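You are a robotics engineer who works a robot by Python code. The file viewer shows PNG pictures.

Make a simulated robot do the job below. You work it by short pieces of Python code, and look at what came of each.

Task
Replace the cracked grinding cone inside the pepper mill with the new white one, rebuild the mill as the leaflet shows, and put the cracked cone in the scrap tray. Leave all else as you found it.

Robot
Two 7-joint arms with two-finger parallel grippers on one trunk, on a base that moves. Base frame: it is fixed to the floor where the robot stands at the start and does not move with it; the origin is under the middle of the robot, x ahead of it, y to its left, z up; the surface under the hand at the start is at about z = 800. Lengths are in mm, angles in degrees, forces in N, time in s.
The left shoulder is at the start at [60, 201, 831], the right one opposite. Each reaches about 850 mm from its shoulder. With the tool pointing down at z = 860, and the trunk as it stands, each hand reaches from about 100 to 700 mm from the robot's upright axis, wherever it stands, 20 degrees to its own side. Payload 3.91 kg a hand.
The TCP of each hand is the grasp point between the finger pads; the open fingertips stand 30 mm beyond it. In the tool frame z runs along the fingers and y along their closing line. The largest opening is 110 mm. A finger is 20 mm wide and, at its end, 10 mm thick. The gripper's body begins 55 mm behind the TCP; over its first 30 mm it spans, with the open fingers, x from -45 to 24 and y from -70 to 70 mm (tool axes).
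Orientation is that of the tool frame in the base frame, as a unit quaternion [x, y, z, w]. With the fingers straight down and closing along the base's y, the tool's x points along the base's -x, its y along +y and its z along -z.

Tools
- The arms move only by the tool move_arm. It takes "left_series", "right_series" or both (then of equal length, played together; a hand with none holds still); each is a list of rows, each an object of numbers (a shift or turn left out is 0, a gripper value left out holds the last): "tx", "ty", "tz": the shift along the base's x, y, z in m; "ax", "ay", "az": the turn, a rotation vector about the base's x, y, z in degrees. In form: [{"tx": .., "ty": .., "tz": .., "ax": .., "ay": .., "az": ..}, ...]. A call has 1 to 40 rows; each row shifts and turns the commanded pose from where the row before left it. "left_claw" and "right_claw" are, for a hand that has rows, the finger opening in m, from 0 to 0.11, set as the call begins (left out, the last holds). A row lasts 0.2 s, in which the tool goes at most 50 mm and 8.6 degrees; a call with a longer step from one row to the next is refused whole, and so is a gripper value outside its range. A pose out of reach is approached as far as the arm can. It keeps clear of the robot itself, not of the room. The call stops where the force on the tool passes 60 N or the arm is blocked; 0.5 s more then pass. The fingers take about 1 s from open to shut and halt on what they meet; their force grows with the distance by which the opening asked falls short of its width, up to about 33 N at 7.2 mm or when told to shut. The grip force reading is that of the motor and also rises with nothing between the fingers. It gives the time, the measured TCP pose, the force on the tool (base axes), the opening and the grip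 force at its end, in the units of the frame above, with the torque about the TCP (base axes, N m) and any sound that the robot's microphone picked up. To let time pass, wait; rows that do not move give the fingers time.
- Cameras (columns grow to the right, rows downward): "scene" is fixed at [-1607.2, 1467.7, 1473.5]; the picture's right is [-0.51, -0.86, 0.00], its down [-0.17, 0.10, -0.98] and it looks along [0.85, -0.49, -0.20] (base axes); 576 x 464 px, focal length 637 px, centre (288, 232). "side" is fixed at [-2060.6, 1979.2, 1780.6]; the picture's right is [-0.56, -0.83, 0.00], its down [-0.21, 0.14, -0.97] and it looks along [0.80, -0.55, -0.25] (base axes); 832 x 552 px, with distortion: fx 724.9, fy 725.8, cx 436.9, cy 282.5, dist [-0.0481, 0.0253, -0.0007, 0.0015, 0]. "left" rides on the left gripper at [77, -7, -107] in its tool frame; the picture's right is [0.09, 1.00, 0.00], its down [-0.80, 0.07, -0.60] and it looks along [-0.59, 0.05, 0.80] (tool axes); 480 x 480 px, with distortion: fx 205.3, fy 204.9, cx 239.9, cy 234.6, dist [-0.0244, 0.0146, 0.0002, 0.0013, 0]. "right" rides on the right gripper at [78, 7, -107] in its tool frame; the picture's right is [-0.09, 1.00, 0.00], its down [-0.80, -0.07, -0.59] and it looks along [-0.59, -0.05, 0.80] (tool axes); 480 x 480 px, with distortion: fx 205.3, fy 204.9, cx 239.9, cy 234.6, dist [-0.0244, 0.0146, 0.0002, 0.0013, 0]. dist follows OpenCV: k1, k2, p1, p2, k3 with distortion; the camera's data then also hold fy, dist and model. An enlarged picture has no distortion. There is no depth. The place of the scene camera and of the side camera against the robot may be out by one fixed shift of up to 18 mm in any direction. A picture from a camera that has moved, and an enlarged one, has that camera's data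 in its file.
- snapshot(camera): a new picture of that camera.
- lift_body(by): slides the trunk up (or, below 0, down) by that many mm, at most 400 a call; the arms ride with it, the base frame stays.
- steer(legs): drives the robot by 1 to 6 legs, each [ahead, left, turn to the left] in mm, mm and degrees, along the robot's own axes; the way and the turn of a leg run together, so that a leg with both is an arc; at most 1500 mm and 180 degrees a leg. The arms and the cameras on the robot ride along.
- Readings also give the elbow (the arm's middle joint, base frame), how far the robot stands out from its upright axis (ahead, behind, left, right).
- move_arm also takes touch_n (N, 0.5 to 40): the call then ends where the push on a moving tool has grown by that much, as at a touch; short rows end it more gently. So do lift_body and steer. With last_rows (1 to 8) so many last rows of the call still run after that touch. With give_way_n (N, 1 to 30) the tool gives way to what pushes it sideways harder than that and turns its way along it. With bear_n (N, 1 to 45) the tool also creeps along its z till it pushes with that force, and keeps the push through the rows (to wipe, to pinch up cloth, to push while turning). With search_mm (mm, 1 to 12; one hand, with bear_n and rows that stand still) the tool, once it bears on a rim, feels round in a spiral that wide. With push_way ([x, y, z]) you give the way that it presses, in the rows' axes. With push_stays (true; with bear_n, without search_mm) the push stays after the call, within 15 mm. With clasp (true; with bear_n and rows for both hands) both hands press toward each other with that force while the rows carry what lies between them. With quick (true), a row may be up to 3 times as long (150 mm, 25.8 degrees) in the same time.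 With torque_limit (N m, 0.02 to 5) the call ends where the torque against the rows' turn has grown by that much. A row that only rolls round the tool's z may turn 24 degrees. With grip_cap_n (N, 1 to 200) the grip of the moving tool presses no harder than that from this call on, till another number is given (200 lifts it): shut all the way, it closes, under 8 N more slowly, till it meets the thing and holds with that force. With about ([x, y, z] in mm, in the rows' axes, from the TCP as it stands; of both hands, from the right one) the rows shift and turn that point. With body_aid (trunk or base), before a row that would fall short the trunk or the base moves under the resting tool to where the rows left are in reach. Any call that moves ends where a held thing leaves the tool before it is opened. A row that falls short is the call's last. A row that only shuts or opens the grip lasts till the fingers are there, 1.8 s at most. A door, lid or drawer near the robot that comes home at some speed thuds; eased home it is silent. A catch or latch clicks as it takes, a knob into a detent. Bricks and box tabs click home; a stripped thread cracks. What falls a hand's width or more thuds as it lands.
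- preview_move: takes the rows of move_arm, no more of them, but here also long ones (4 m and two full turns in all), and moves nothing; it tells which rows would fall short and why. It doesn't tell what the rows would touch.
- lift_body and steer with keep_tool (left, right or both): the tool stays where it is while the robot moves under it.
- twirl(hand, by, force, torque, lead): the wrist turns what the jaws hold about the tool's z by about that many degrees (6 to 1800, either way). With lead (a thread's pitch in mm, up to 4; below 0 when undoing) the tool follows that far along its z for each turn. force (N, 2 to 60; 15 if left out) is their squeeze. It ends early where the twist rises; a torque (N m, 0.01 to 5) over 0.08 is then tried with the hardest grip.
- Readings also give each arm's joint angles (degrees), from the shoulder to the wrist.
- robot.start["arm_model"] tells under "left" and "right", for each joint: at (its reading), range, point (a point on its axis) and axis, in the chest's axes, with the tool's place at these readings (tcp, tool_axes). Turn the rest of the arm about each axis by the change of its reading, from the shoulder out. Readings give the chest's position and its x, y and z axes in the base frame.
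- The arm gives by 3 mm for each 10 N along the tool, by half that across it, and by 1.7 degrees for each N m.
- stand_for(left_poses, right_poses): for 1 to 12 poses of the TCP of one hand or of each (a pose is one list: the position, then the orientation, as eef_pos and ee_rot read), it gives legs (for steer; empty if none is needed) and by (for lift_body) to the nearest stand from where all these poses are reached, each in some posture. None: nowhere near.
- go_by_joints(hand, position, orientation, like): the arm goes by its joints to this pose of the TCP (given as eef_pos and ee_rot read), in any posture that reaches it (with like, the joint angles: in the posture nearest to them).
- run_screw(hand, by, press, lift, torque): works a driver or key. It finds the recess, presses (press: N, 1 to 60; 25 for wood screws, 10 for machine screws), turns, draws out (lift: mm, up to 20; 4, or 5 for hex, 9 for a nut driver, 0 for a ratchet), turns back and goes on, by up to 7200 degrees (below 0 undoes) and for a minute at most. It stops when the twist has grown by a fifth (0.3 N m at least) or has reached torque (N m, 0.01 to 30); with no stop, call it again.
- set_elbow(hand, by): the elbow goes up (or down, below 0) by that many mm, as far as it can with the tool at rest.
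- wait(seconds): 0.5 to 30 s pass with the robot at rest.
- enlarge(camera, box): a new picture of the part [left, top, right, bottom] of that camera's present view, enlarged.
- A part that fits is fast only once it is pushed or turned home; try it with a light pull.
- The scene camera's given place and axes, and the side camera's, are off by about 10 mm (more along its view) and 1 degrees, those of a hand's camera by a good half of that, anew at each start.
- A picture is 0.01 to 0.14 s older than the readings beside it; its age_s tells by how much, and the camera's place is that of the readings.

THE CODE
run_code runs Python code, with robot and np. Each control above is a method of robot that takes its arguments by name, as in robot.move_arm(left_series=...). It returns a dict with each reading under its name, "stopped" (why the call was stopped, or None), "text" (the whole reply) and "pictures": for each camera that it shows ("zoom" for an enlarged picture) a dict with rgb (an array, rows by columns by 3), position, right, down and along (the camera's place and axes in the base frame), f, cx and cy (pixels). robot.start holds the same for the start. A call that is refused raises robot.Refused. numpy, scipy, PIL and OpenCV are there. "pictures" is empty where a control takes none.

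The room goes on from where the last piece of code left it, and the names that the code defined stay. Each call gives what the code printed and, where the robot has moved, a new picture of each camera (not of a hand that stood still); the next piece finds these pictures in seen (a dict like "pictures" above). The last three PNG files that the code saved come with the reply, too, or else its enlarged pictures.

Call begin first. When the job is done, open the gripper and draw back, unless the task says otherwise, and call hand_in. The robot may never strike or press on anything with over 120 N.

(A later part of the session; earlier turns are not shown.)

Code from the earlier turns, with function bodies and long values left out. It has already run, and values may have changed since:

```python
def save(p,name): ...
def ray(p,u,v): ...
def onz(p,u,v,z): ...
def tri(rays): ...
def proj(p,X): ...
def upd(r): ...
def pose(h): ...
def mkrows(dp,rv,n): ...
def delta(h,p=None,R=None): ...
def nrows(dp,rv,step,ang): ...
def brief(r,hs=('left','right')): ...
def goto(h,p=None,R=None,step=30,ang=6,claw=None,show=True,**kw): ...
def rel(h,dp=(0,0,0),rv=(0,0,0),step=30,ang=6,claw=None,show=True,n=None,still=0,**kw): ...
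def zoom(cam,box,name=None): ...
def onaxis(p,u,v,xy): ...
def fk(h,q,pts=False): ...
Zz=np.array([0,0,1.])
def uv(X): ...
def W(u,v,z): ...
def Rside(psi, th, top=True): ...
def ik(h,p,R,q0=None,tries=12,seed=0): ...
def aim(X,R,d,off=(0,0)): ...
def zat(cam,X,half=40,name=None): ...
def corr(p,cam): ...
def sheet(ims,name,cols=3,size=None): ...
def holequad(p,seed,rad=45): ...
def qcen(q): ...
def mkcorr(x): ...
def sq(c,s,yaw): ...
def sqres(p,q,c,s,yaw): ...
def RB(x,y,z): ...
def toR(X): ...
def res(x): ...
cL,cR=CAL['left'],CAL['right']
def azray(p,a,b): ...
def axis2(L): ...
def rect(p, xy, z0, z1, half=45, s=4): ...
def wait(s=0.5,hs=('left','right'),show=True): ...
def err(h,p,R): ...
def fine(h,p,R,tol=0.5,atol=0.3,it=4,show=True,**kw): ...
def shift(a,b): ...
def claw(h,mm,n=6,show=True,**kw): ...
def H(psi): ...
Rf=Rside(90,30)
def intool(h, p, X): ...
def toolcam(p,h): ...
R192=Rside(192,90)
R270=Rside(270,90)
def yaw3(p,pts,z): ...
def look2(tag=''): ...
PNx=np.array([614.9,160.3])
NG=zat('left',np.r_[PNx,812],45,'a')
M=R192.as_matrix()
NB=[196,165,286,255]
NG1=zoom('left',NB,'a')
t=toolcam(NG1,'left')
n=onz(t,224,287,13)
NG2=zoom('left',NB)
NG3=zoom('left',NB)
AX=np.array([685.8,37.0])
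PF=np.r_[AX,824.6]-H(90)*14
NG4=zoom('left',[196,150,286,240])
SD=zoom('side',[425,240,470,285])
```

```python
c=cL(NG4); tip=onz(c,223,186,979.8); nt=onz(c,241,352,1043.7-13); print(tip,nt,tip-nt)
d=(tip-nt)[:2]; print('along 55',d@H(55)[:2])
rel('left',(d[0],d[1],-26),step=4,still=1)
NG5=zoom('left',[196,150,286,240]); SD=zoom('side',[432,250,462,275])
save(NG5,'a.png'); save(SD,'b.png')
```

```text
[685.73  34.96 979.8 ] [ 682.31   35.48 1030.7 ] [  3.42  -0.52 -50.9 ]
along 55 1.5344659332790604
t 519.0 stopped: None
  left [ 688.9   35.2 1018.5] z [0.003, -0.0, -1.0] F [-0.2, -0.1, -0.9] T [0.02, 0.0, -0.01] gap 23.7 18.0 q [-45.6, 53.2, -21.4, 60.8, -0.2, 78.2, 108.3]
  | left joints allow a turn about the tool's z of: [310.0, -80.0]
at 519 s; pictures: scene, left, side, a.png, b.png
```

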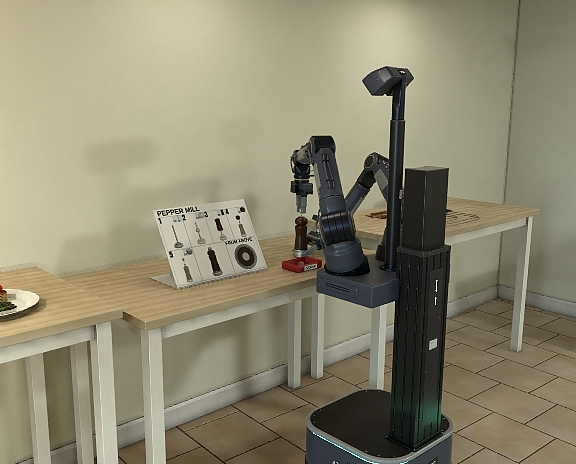

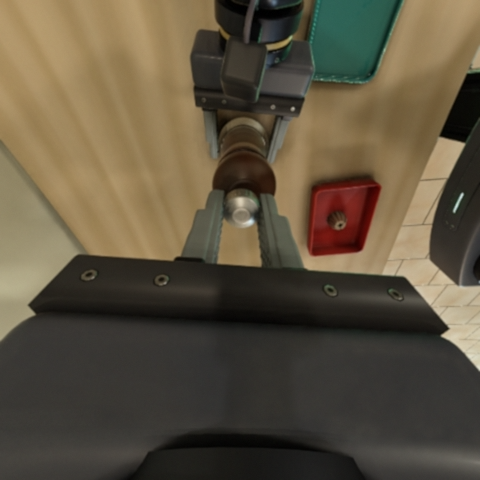

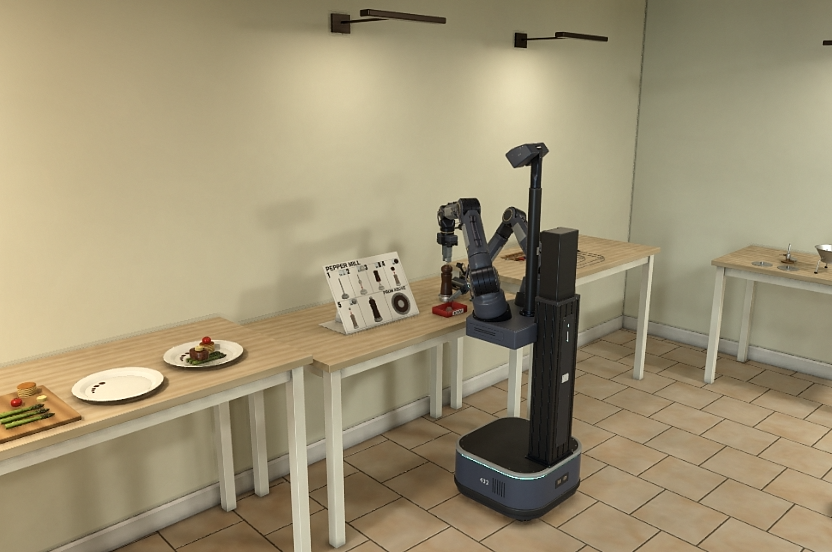

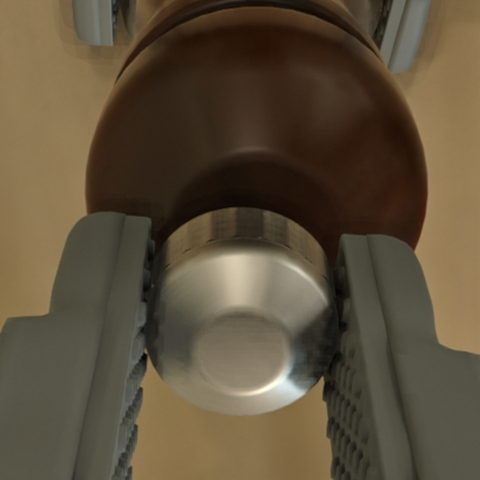

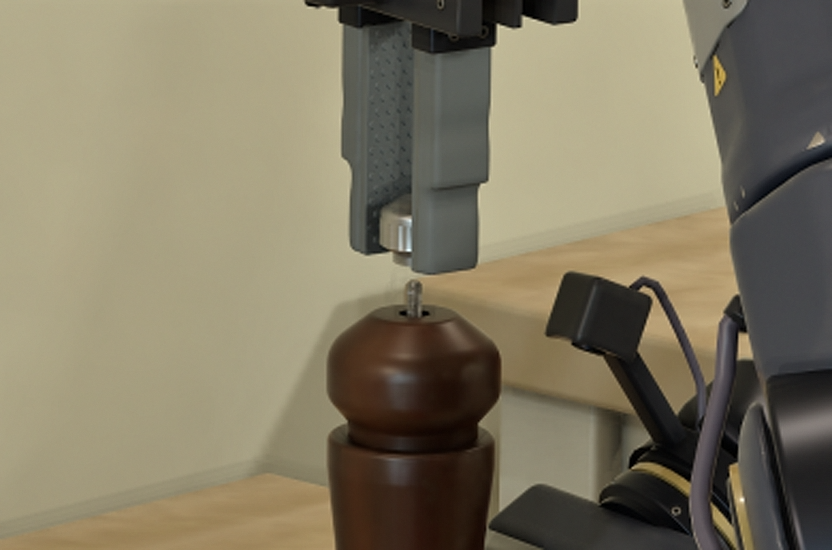

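```python
c4,c5=cL(NG4),cL(NG5)
h4=(onz(c4,76,120,951)+onz(c4,384,130,951))/2; h5=(onz(c5,85,185,951)+onz(c5,428,195,951))/2
tip5=tip+(h5-h4); nt5=onz(c5,241,352,1018.5-13); print(h4,h5,tip5-nt5)
```

```text
[685.02  35.01 951.  ] [684.62  34.34 951.  ] [ -1.64   1.73 -25.7 ]
at 519 s; pictures: none, as the robot has not moved
```

```python
rel('left',(-1.3,1.1,-2),n=2,still=2)
NG6=zoom('left',[196,150,286,240])
r=rel('left',(0,0,-14),step=0.7,touch_n=3)
NG7=zoom('left',[196,150,286,240]); SD=zoom('side',[432,250,462,275])
sheet([NG6,NG7],'a',2); save(SD,'b.png')
```

```text
t 519.9 stopped: None
  left [ 687.2   34.3 1015. ] z [0.006, -0.0, -1.0] F [0.4, -0.5, 0.2] T [0.01, 0.01, 0.01] gap 23.7 17.7 q [-45.7, 52.9, -21.5, 61.9, -0.2, 77.4, 108.3]
  | left joints allow a turn about the tool's z of: [310.0, -80.0]
t 522.3 stopped: stopped in row 9 (left hand): the force on the tool changed by as much as was asked; the commanded pose now lies on the row's line, as far along as the tool got
  left [ 687.    35.8 1011.6] z [0.003, -0.0, -1.0] F [-0.4, -0.1, -0.7] T [0.0, 0.0, 0.01] gap 23.7 17.6 q [-45.6, 53.0, -21.5, 62.4, -0.2, 76.9, 108.3]
  | left joints allow a turn about the tool's z of: [310.0, -80.0]
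  | stopped in row 9 (left hand): the force on the tool changed by as much as was asked; the commanded pose now lies on the row's line, as far along as the tool got
at 522 s; pictures: scene, left, side, a.png, b.png
```

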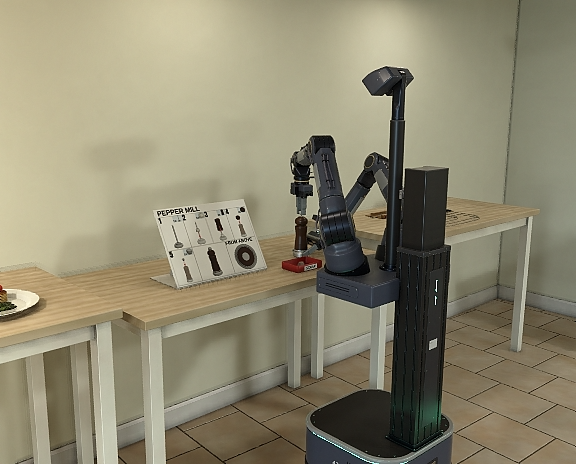

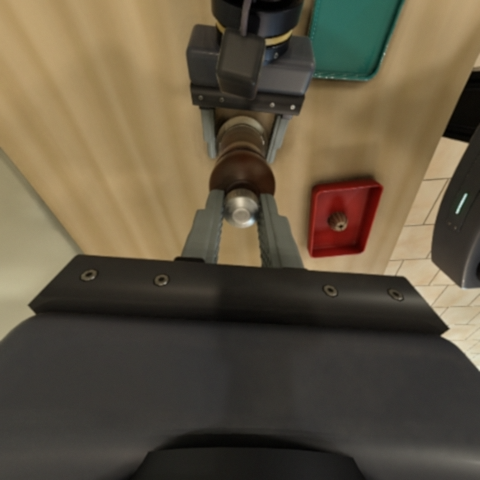

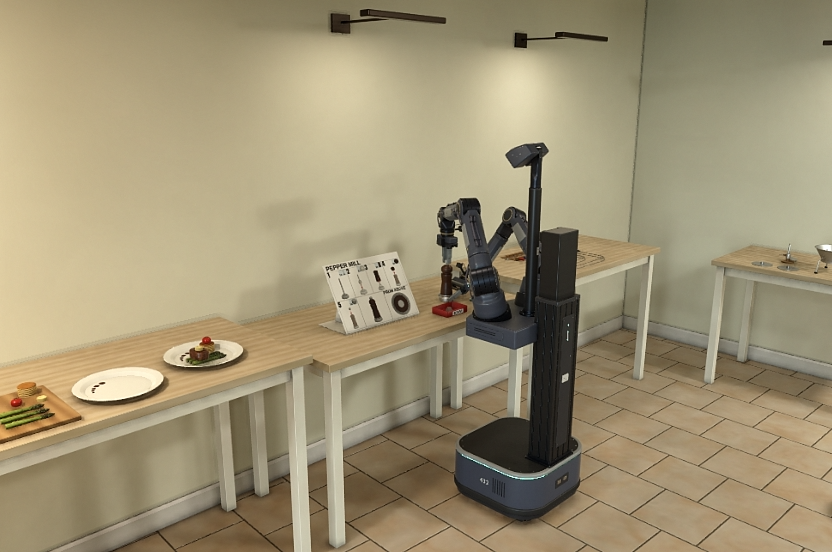

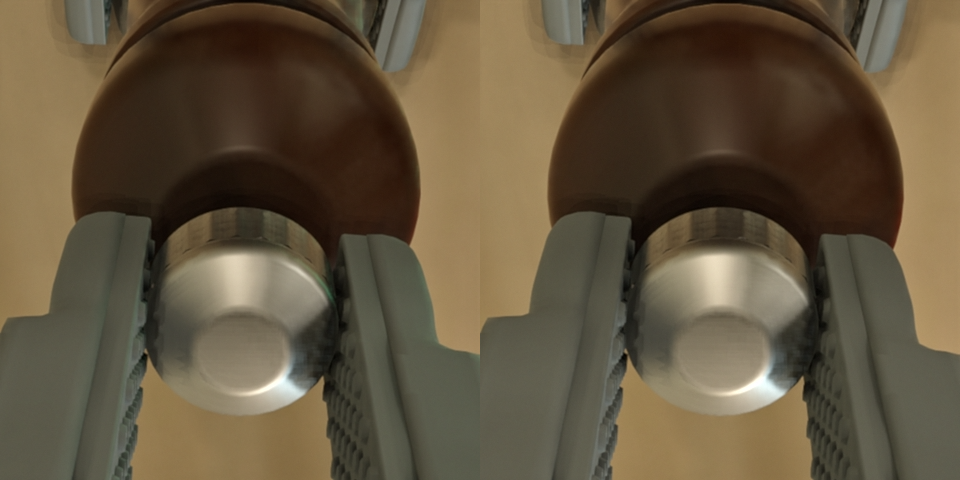

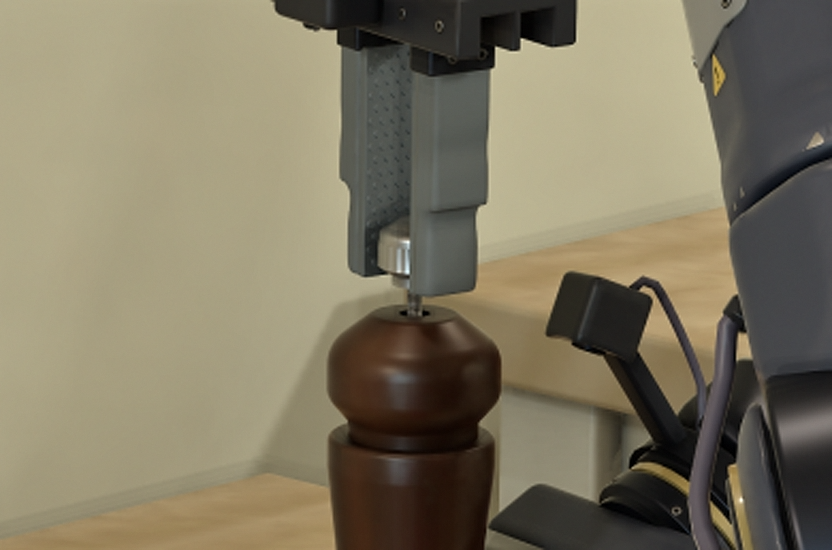

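```python
c7=cL(NG7); h7=(onz(c7,68,190,951)+onz(c7,424,200,951))/2
print(tip+(h7-h4)-onz(c7,241,352,1011.6-13))
r=upd(robot.move_arm(left_series=[dict(tx=0.)]*10,bear_n=5)); brief(r)
NG8=zoom('left',[196,150,286,240]); SD=zoom('side',[432,250,462,275])
sheet([NG7,NG8],'a',2); save(SD,'b.png')
```

```text
[  0.28  -0.48 -18.8 ]
t 524.4 stopped: None
  left [ 686.9   35.3 1006.4] z [0.004, -0.001, -1.0] F [-0.2, 2.9, 4.3] T [0.09, 0.01, 0.01] gap 23.5 17.7 q [-45.6, 53.5, -21.5, 62.8, -0.3, 76.1, 108.4]
  right [687.3  23.7 823.6] z [0.001, 0.869, -0.495] F [0.4, -0.3, -0.2] T [0.05, 0.05, -0.02] gap 70.9 33.0 q [15.2, 54.5, 4.9, 98.1, 61.6, 42.8, 35.5]
  | left joints allow a turn about the tool's z of: [310.0, -90.0]
at 524 s; pictures: scene, left, side, a.png, b.png
```

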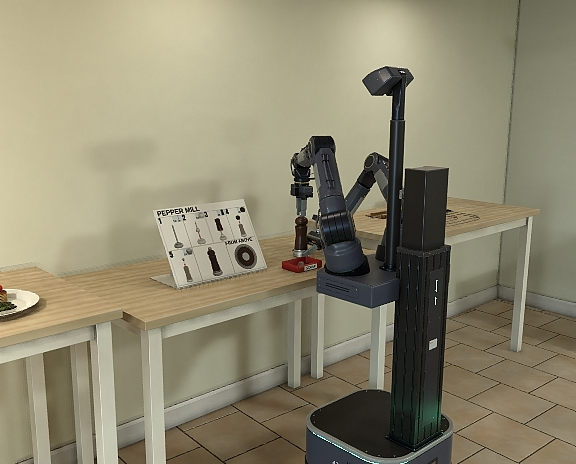

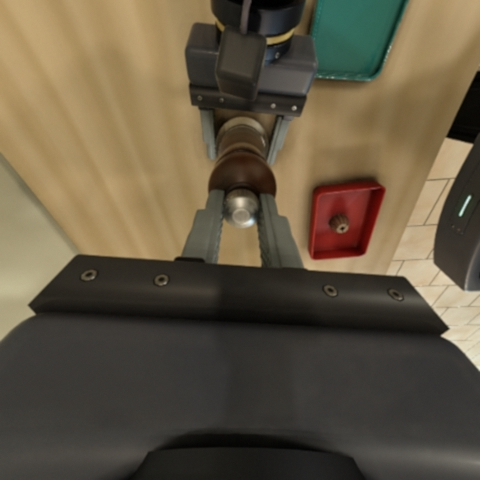

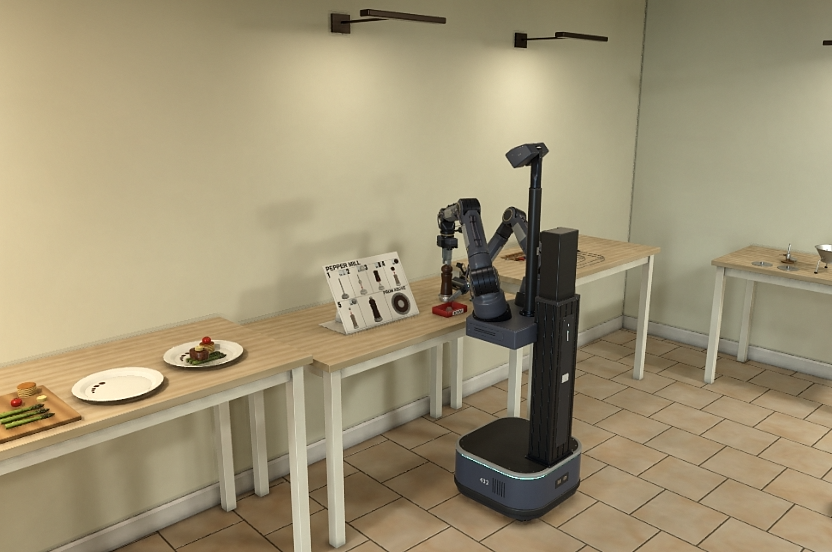

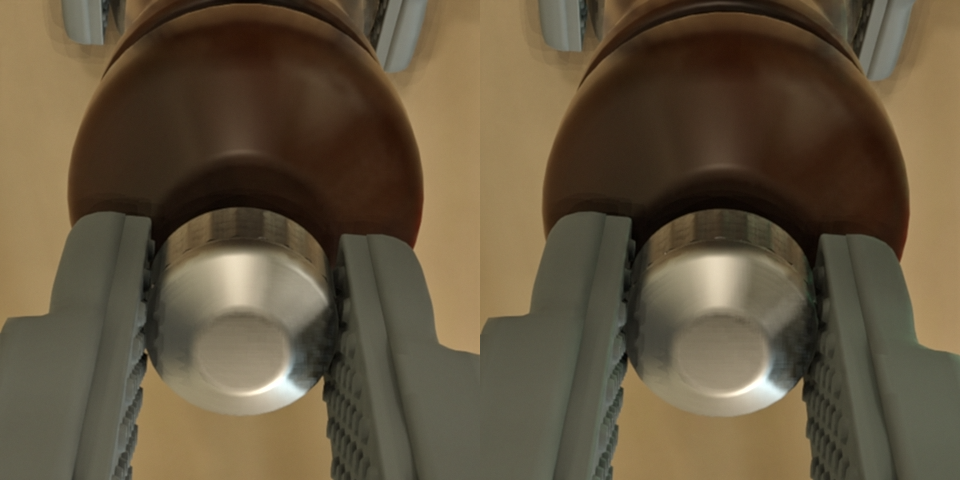

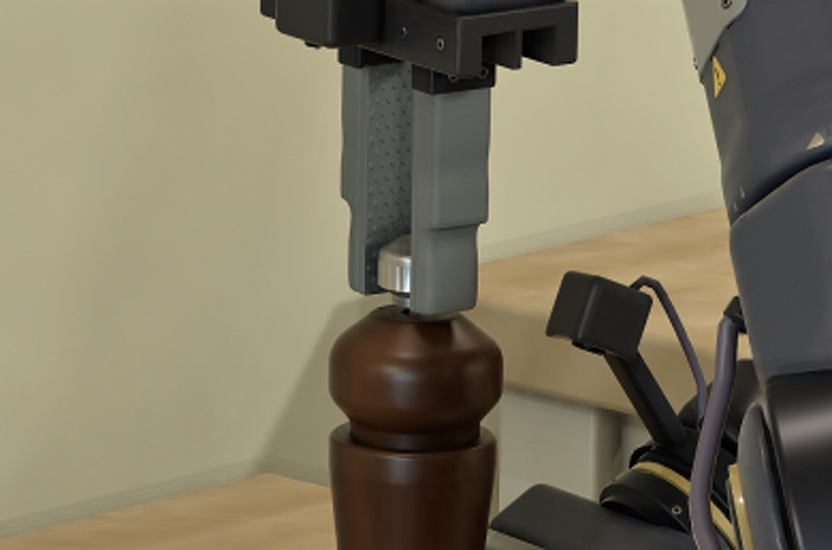

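```python
rel('left',(0,0.9,0.5),n=1,still=3)
r=upd(robot.move_arm(left_series=mkrows([0,0,0],[0,0,-180],22),bear_n=3,torque_limit=0.15)); brief(r)
NG9=zoom('left',[196,150,286,240]); SD=zoom('side',[432,250,462,275])
save(NG9,'a.png'); save(SD,'b.png')
```

```text
t 525.3 stopped: None
  left [ 687.1   35.6 1006.4] z [0.003, 0.003, -1.0] F [-1.1, 1.4, 1.9] T [-0.01, 0.02, 0.01] gap 23.5 17.4 q [-45.5, 53.5, -21.4, 62.7, -0.2, 76.2, 108.3]
  | left joints allow a turn about the tool's z of: [310.0, -90.0]
t 530.3 stopped: None
  left [ 686.8   34.8 1006. ] z [-0.0, -0.006, -1.0] F [-0.2, -2.1, 2.5] T [-0.05, -0.02, -0.02] gap 23.4 16.9 q [-26.9, 52.8, 15.9, 62.6, -28.4, 80.2, -56.1]
  right [687.2  23.8 823.7] z [0.003, 0.867, -0.498] F [-0.6, 1.1, -0.4] T [0.02, -0.08, 0.0] gap 70.8 32.4 q [15.1, 54.4, 4.9, 98.2, 61.6, 42.6, 35.5]
  | left joints allow a turn about the tool's z of: [130.0, -260.0]
at 530 s; pictures: scene, left, side, a.png, b.png
```

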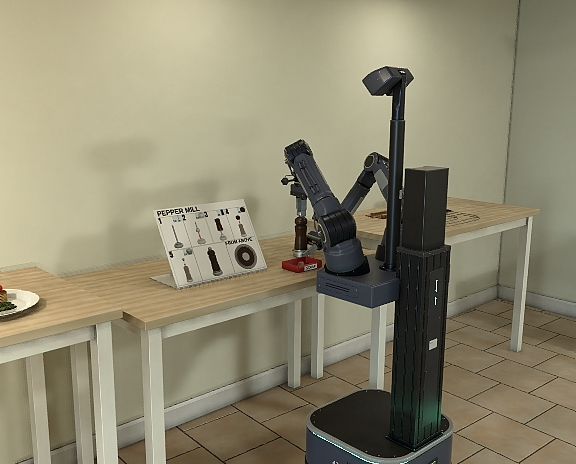

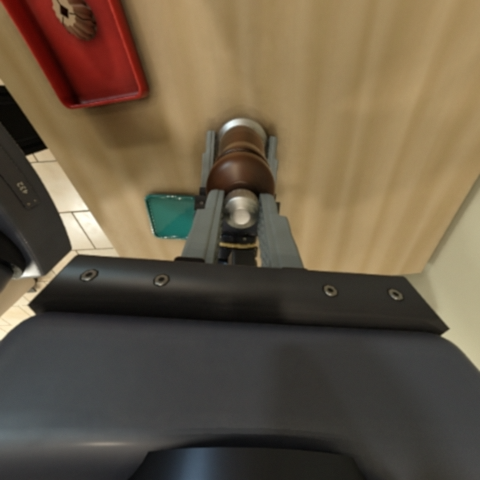

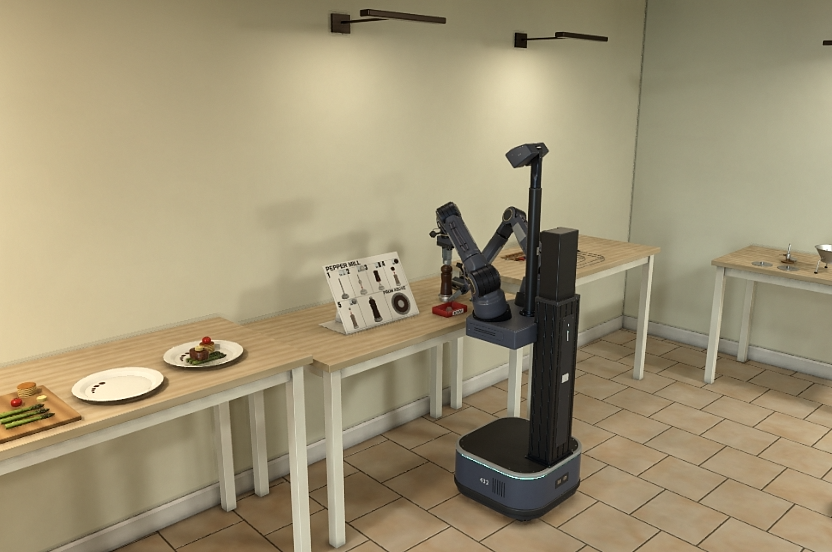

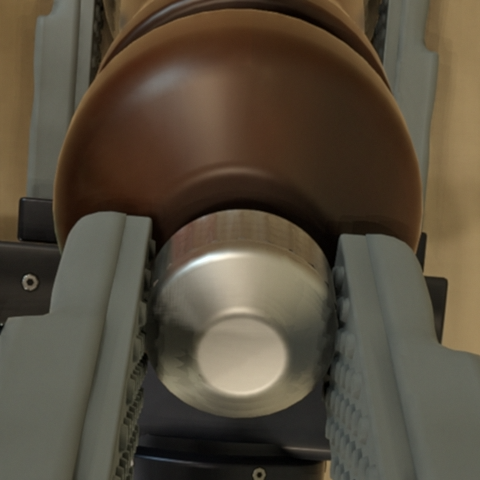

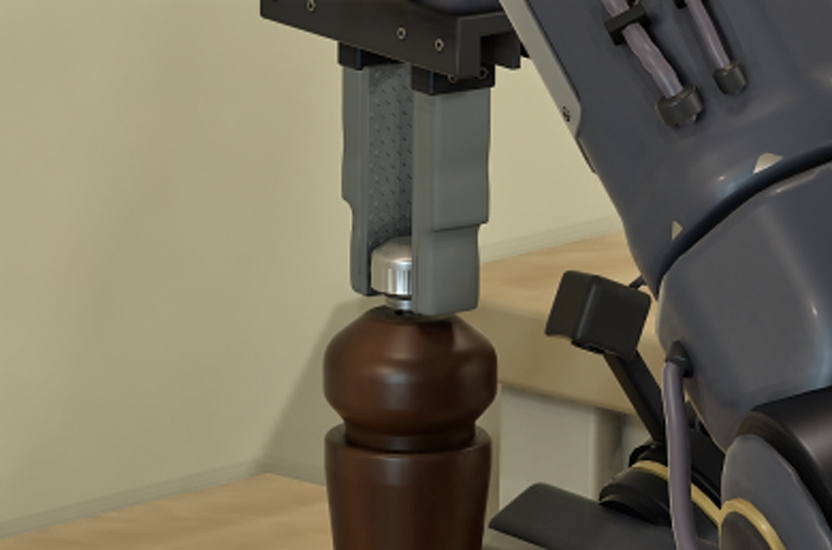

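```python
r=rel('left',(0,0,3.5),step=0.5,touch_n=6)
wait(0.5)
r=rel('left',(0,0,-1),n=2,still=2)
```

```text
t 531.9 stopped: None
  left [ 687.    34.8 1006. ] z [-0.001, -0.001, -1.0] F [-0.3, -1.0, -7.0] T [-0.01, -0.03, -0.01] gap 23.4 17.1 q [-27.1, 52.8, 15.7, 62.5, -28.5, 80.4, -55.9]
  | left joints allow a turn about the tool's z of: [130.0, -260.0]
t 532.4 stopped: None
  left [ 687.1   34.8 1006. ] z [-0.001, -0.001, -1.0] F [-0.5, -0.8, -6.9] T [0.05, 0.01, 0.03] gap 23.4 17.5 q [-27.1, 52.8, 15.7, 62.6, -28.5, 80.4, -55.9]
  right [687.3  23.9 823.7] z [0.002, 0.868, -0.496] F [-0.2, 0.6, 1.1] T [-0.01, -0.01, 0.03] gap 70.8 33.2 q [15.1, 54.3, 4.9, 98.3, 61.6, 42.7, 35.5]
t 533.3 stopped: None
  left [ 687.3   35.2 1006.1] z [-0.0, -0.003, -1.0] F [-1.9, -1.9, -4.1] T [-0.06, 0.0, 0.01] gap 23.4 17.2 q [-27.0, 52.8, 15.7, 62.6, -28.5, 80.3, -55.9]
  | left joints allow a turn about the tool's z of: [130.0, -260.0]
at 533 s; pictures: scene, side
```

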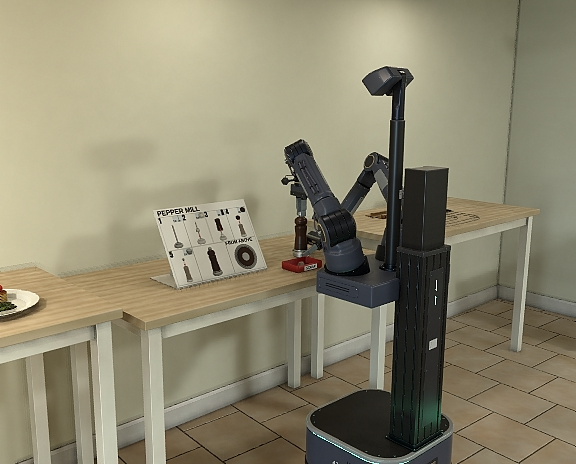

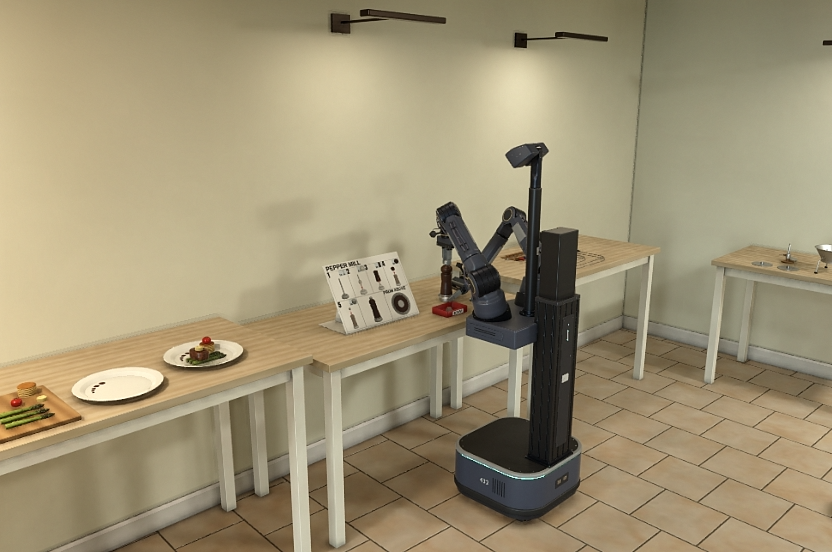

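```python
rel('left',(0,0,-1.3),n=2,still=1)
claw('left',34,4)
r=upd(robot.twirl(hand='left',by=1080,force=15,torque=0.08,lead=1.0)); brief(r)
NG9=zoom('left',[196,150,286,240]); SD=zoom('side',[432,250,462,275])
save(NG9,'a.png'); save(SD,'b.png')
```

```text
t 534.2 stopped: None
  left [ 687.    34.8 1006. ] z [-0.001, -0.001, -1.0] F [-0.8, -2.2, -1.3] T [-0.01, -0.01, 0.01] gap 23.4 17.3 q [-27.0, 52.8, 15.7, 62.7, -28.5, 80.2, -55.8]
  | left joints allow a turn about the tool's z of: [130.0, -260.0]
t 535.6 stopped: None
  left [ 687.2   35.7 1006. ] z [-0.003, 0.0, -1.0] F [-0.2, -0.3, 0.2] T [0.0, 0.0, 0.01] gap 33.8 0.0 q [-27.0, 52.8, 15.7, 62.6, -28.5, 80.2, -55.9]
  | left joints allow a turn about the tool's z of: [130.0, -260.0]
t 594.7 stopped: None
  left [ 686.7   34.7 1004.6] z [0.002, 0.002, -1.0] F [-0.1, -0.2, -0.5] T [-0.02, 0.01, -0.01] gap 37.7 0.2 q [-19.9, 55.3, 31.0, 63.0, -40.2, 83.8, -160.3]
  right [687.4  23.5 823.5] z [0.004, 0.867, -0.498] F [1.3, -1.3, 0.2] T [0.14, -0.17, -0.13] gap 70.8 33.0 q [15.2, 54.4, 4.9, 98.3, 61.6, 42.6, 35.5]
  | fingers rolled: 1010.0
  | strokes: 7
at 595 s; pictures: scene, left, side, a.png, b.png
```

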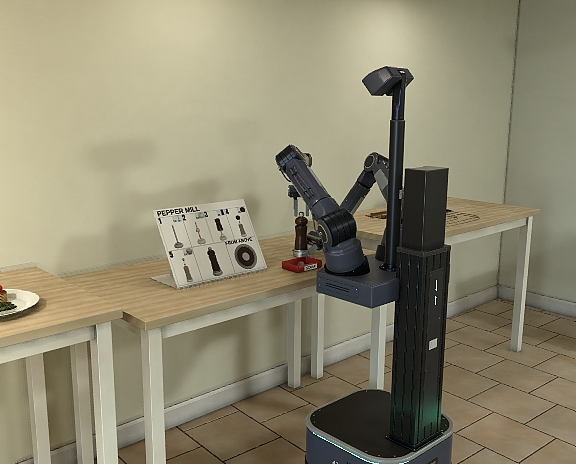

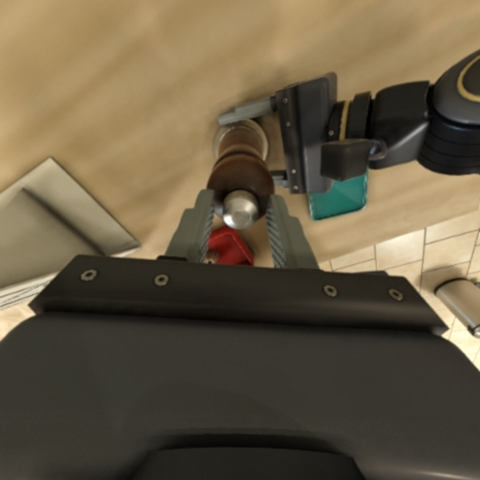

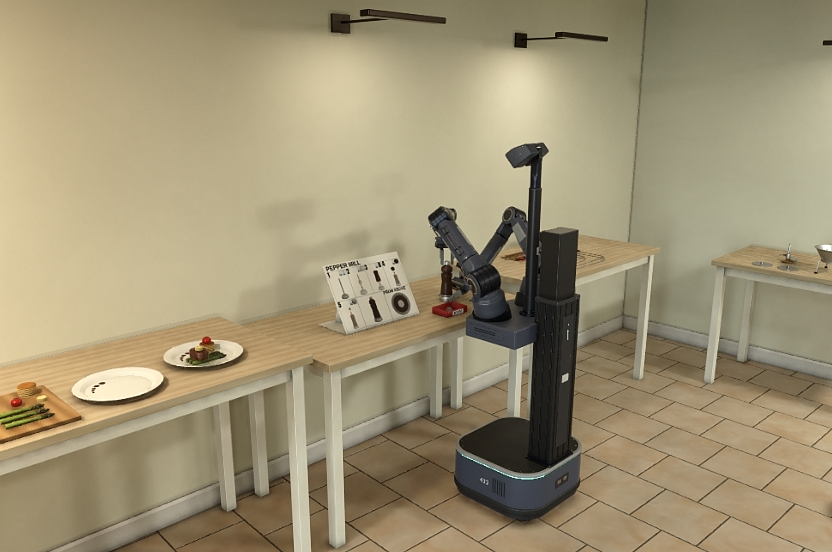

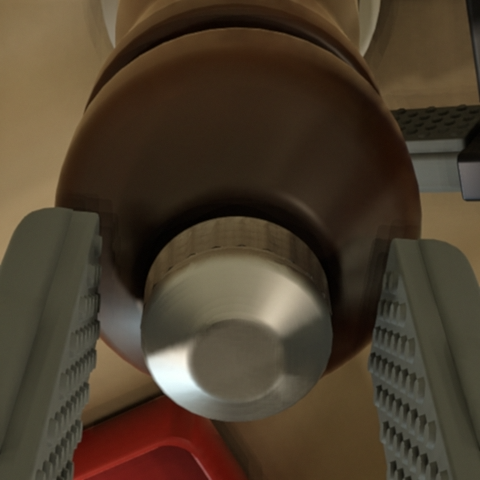

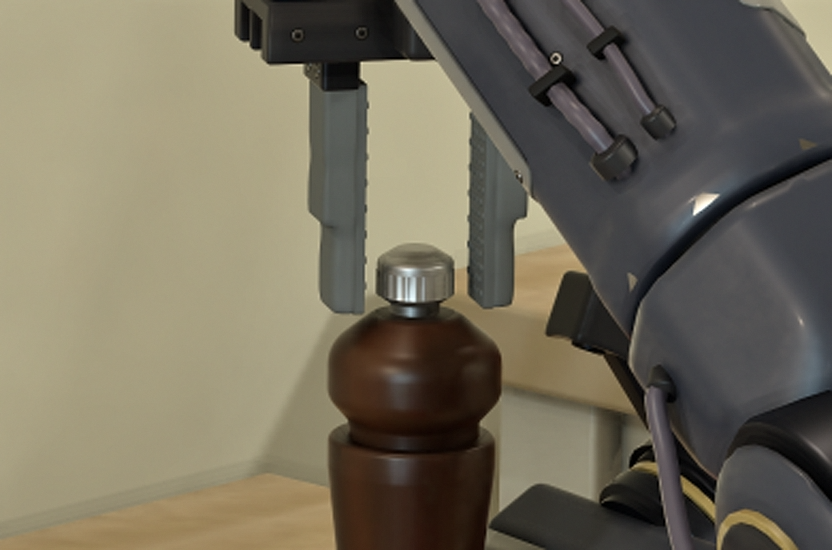

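```python
rel('left',(0,0.3,-1),n=1,still=1,show=False)
r=upd(robot.twirl(hand='left',by=900,force=15,torque=0.08,lead=1.0)); brief(r)
NG9=zoom('left',[196,150,286,240]); SD=zoom('side',[425,240,470,285])
save(NG9,'a.png'); save(SD,'b.png')
```

```text
t 627.8 stopped: the twist at the wrist rose to the torque asked for
  left [ 687.    35.3 1004.4] z [0.007, 0.005, -1.0] F [0.1, 0.6, 0.7] T [0.0, 0.0, 0.05] gap 37.2 0.0 q [-33.6, 51.8, 2.8, 63.3, -19.4, 77.3, -25.2]
  right [687.4  23.5 823.5] z [0.004, 0.867, -0.498] F [-0.1, -1.7, -0.4] T [-0.02, 0.19, 0.13] gap 70.8 32.7 q [15.2, 54.4, 4.9, 98.2, 61.5, 42.7, 35.5]
  | fingers rolled: 260.0
  | strokes: 4
  | stopped: the twist at the wrist rose to the torque asked for
at 628 s; pictures: scene, left, side, a.png, b.png
```

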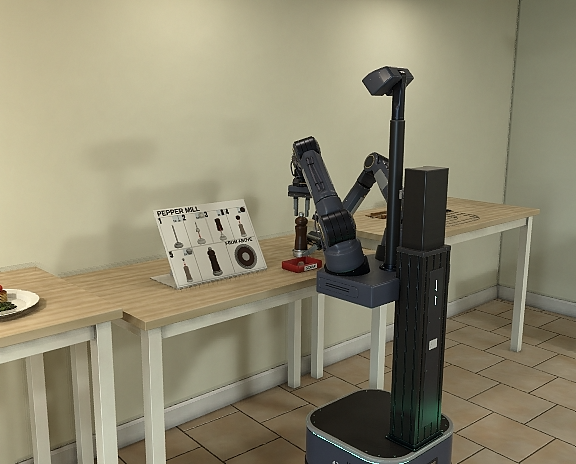

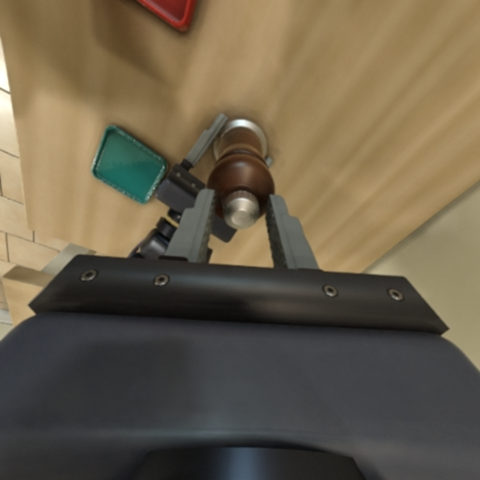

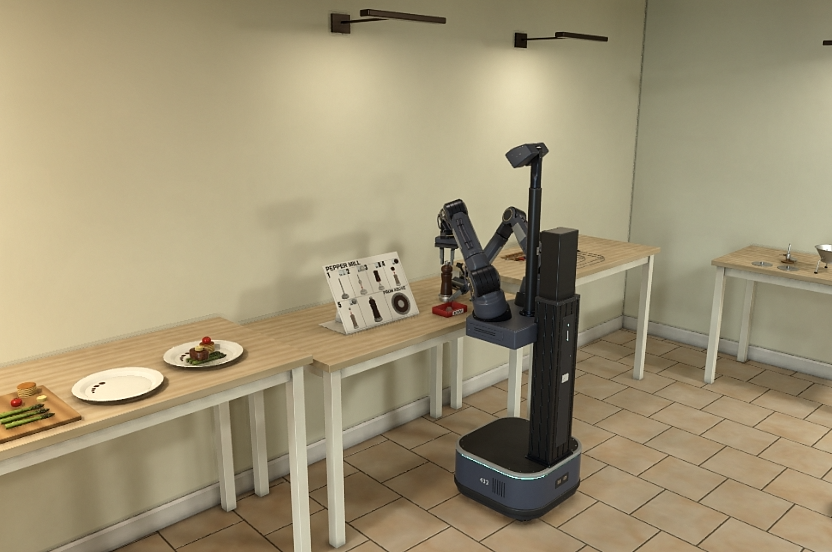

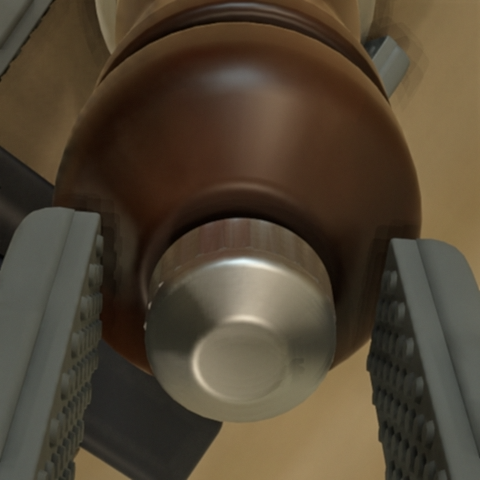

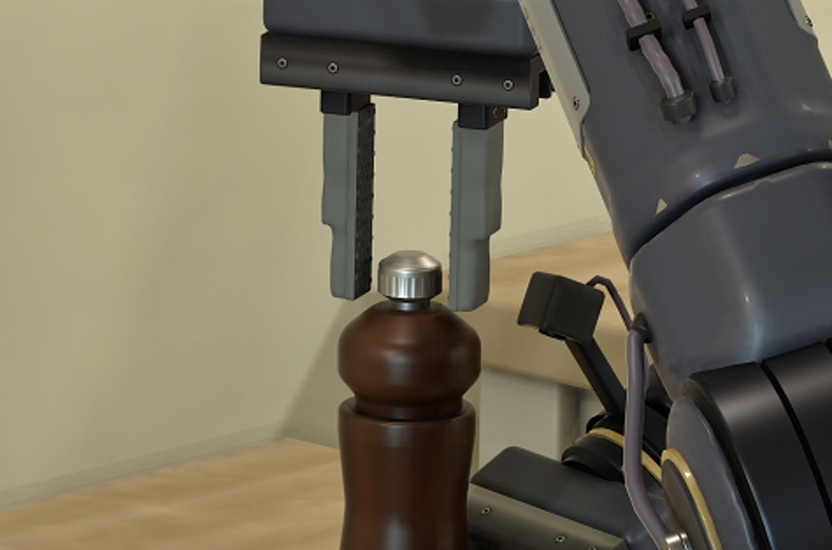

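```python
claw('left',0,6,grip_cap_n=200)
tot=0
for i in range(20):
    r=rel('left',(0,0,0),(0,0,-5),n=2,still=2,show=False,torque_limit=0.3); tot+=5
    print(tot,r['stopped'],r['left_ft_torque'],r['left_force'],r['right_ft_torque'],r['left_finger_gap'],r['left_finger_force'],[l for l in r['text'].split('\n') if 'sound' in l or 'click' in l or 'crack' in l])
    if r['stopped'] or r['left_ft_torque'][2]>0.24: break
NG9=zoom('left',[196,150,286,240],'a')
```

```text
t 629.6 stopped: None
  left [ 686.1   34.8 1004.6] z [0.013, 0.004, -1.0] F [-1.4, -0.3, 0.9] T [0.03, 0.0, 0.04] gap 24.0 32.8 q [-33.6, 51.6, 2.8, 63.7, -19.4, 76.8, -25.2]
  | left joints allow a turn about the tool's z of: [160.0, -230.0]
5 None [-0.01, 0.02, 0.04] [-0.7, 0.4, 2.1] [0.01, -0.01, -0.11] 24.0 33.4 []
10 None [-0.02, -0.12, 0.07] [0.1, 0.1, 2.4] [-0.04, 0.18, 0.13] 24.0 33.0 []
15 None [-0.04, 0.01, 0.09] [-0.5, 1.7, 3.1] [0.06, -0.07, -0.2] 24.0 33.1 []
20 None [0.04, 0.02, 0.12] [-1.2, 1.5, 2.2] [-0.02, -0.01, -0.15] 24.0 33.4 []
25 None [0.02, -0.04, 0.13] [0.3, 1.7, 2.1] [0.05, 0.03, -0.12] 24.0 33.3 []
30 None [-0.02, -0.06, 0.18] [-0.9, 0.0, 2.5] [0.07, 0.03, -0.13] 24.0 32.3 []
35 None [-0.05, -0.02, 0.19] [-1.2, 0.9, 2.6] [-0.03, 0.02, -0.13] 24.0 32.8 []
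40 None [0.02, 0.03, 0.2] [0.3, 1.3, 2.2] [0.0, -0.08, -0.22] 24.0 32.9 []
45 None [0.02, -0.03, 0.16] [-1.4, 2.0, 4.9] [-0.04, 0.06, -0.13] 24.0 32.5 []
50 None [-0.06, -0.08, 0.13] [1.0, -0.3, 1.5] [-0.09, 0.0, -0.23] 24.0 33.3 []
55 None [0.0, -0.07, 0.16] [1.5, -1.3, -0.1] [-0.08, -0.06, -0.17] 24.0 33.2 []
60 None [0.0, 0.03, 0.18] [-0.7, 0.5, 2.1] [0.01, 0.09, -0.15] 24.0 32.7 []
65 None [0.01, 0.02, 0.16] [-1.6, -0.4, 2.7] [-0.04, 0.05, -0.17] 24.0 33.0 []
70 None [0.12, 0.1, 0.2] [-0.8, 1.9, 2.1] [-0.01, 0.02, -0.25] 24.0 32.6 []
75 None [0.04, -0.02, 0.18] [-0.5, 2.2, 3.0] [0.09, 0.0, -0.2] 24.1 32.2 []
80 None [0.02, 0.05, 0.22] [1.4, -0.4, 1.7] [-0.04, -0.06, -0.24] 24.1 33.2 []
85 None [0.01, 0.02, 0.18] [-0.4, 0.7, 2.5] [-0.1, 0.02, -0.2] 24.1 32.6 []
90 None [0.03, 0.02, 0.14] [1.0, 1.8, 2.0] [0.02, 0.0, -0.18] 24.1 32.6 []
95 None [0.0, 0.04, 0.12] [-1.6, 1.4, 0.2] [0.15, 0.05, -0.09] 23.9 32.9 []
100 None [0.09, 0.06, 0.03] [-2.0, 1.3, 0.8] [0.02, 0.05, -0.1] 23.4 33.1 []
at 648 s; pictures: scene, left, side, a.png
```

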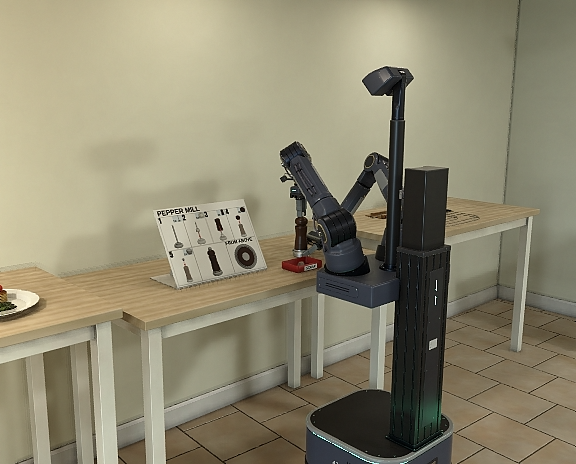

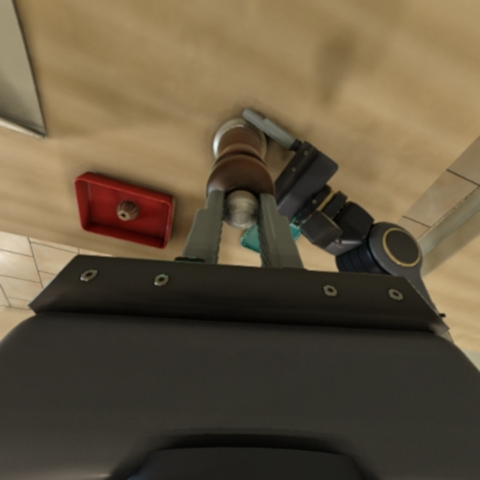

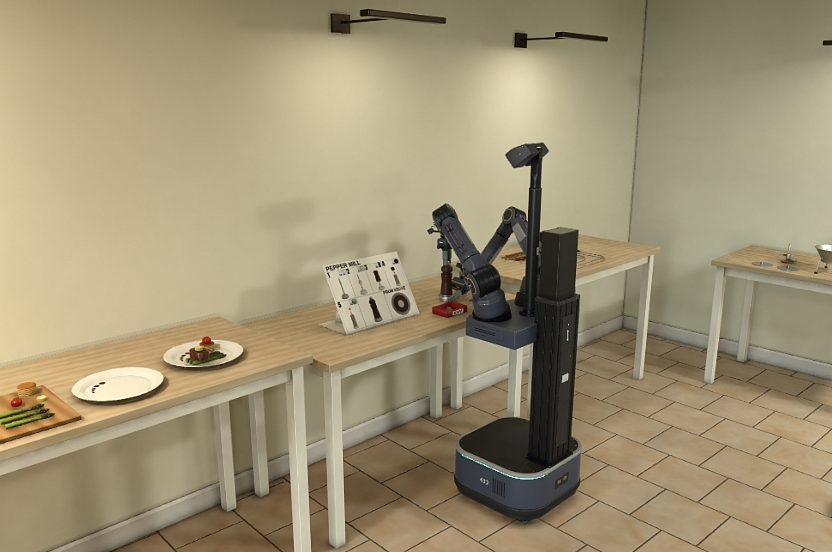

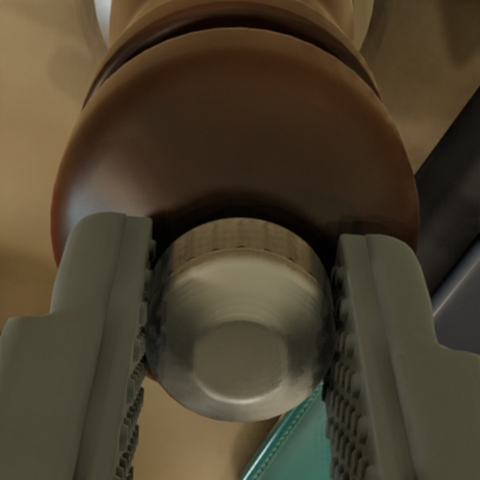

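```python
KB=[216,180,266,230]
K=[zoom('left',KB)]
for i in range(2):
    r=rel('left',(0,0,0),(0,0,-4),n=2,still=3,show=False,torque_limit=0.3)
    print(r['stopped'],r['left_ft_torque'],r['right_ft_torque'],r['left_finger_gap']); K.append(zoom('left',KB))
print(r['text'])
sheet(K,'a')
```

```text
None [0.06, 0.13, 0.07] [0.04, 0.0, -0.1] 23.4
None [0.04, 0.01, 0.06] [-0.08, -0.04, -0.14] 23.4
t: 650.8
left_eef_pos: [688.6, 36.2, 1002.5]
left_ee_rot: [0.988, 0.153, -0.001, 0.005]
left_force: [-1.4, 0.9, 0.5]
left_mean force: [-0.83, 0.16, -0.04]
left_ft_torque: [0.04, 0.01, 0.06]
left_finger_gap: 23.4
left_finger_force: 33.2
left_joint angles: [-22.6, 54.0, 24.3, 62.9, -34.6, 81.7, -125.1]
left_elbow: [440.6, 226.8, 1252.6]
right_eef_pos: [687.5, 23.6, 823.5]
right_ee_rot: [0.614, 0.609, 0.354, -0.354]
right_force: [0.3, -1.1, 0.1]
right_mean force: [0.49, -0.79, 0.06]
right_ft_torque: [-0.08, -0.04, -0.14]
right_finger_gap: 70.8
right_finger_force: 32.7
right_joint angles: [15.2, 54.4, 5.0, 98.4, 61.9, 42.4, 35.3]
right_elbow: [558.7, -264.1, 1191.9]
left joints allow a turn about the tool's z of: [50.0, -340.0]
trunk travel left (down, up): [-474.0, 116.0]
robot x, y, heading: [173.2, -6.8, 12.2]
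stands out: [618.0, 287.0, 292.0, 409.0]
chest position: [172.2, -8.8, 1029.0]
chest axes: [[0.9767, 0.2146, -0.0025], [-0.2145, 0.9767, 0.0008], [0.0027, -0.0002, 1.0]]
at 651 s; pictures: scene, left, side, a.png
```

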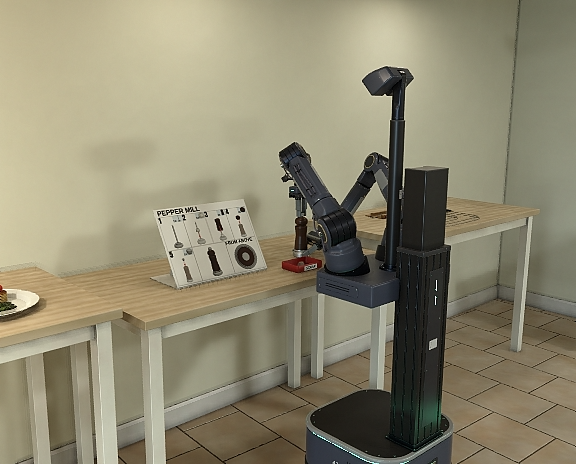

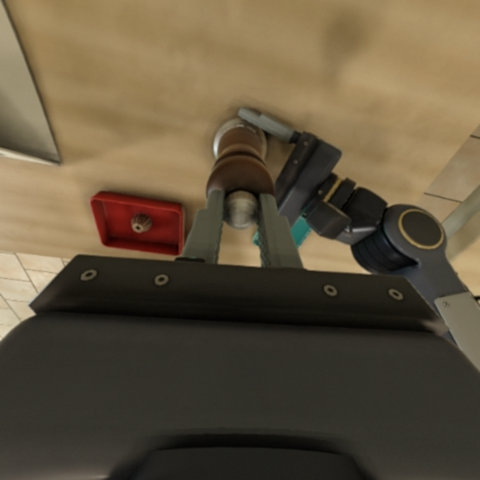

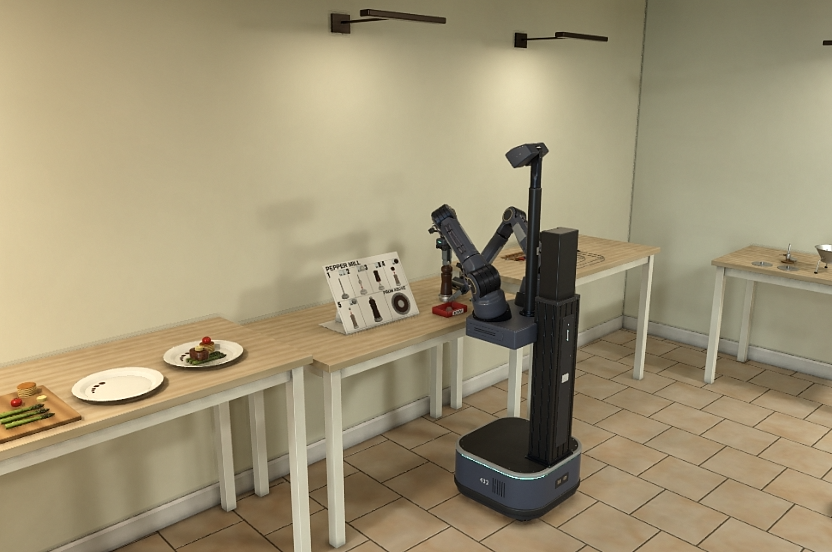

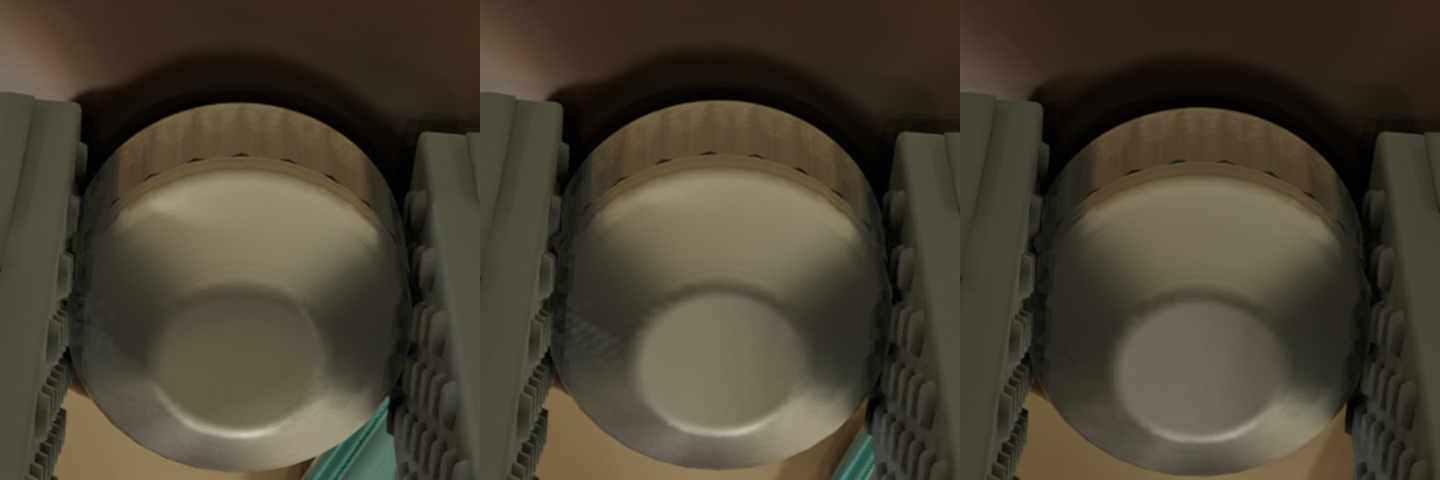

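```python
claw('left',36,4,show=False)
goto('left',[687,35.2,1003.2],Rside(110,90),step=5,ang=8)
claw('left',0,6)
K=[zoom('left',KB)]
for i in range(5):
    r=rel('left',(0,0,0),(0,0,-4),n=2,still=2,show=False,torque_limit=0.3)
    print(r['stopped'],r['left_ft_torque'],r['right_ft_torque'],r['left_finger_gap'],r['left_force']); K.append(zoom('left',KB))
sheet([k['rgb'][60:300] for k in K],'a',2)
```

```text
t 655.2 stopped: None
  left [ 687.1   36.3 1004. ] z [-0.002, 0.001, -1.0] F [1.0, -0.2, -0.7] T [0.01, 0.01, 0.03] gap 36.3 0.1 q [-31.7, 51.9, 6.0, 63.2, -21.4, 78.1, -39.9]
  | left joints allow a turn about the tool's z of: [150.0, -250.0]
t 657.0 stopped: None
  left [ 687.2   36.  1003.6] z [-0.002, 0.004, -1.0] F [0.8, -1.4, 0.6] T [0.04, -0.01, -0.02] gap 24.1 33.0 q [-31.7, 52.0, 6.0, 63.1, -21.4, 78.2, -39.9]
  | left joints allow a turn about the tool's z of: [150.0, -250.0]
None [0.07, -0.09, 0.17] [0.06, -0.11, -0.11] 24.1 [2.2, 2.3, 0.4]
None [0.06, -0.07, 0.16] [0.06, -0.23, -0.1] 23.9 [3.5, 1.2, 0.0]
None [0.03, -0.08, 0.08] [0.04, -0.17, -0.04] 23.6 [3.2, 0.6, -1.0]
None [0.03, -0.09, 0.08] [0.03, -0.19, 0.0] 23.5 [2.6, 0.9, 0.1]
None [0.08, -0.08, 0.13] [-0.02, -0.08, -0.09] 23.4 [2.2, 1.9, 0.3]
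at 662 s; pictures: scene, left, side, a.png
```

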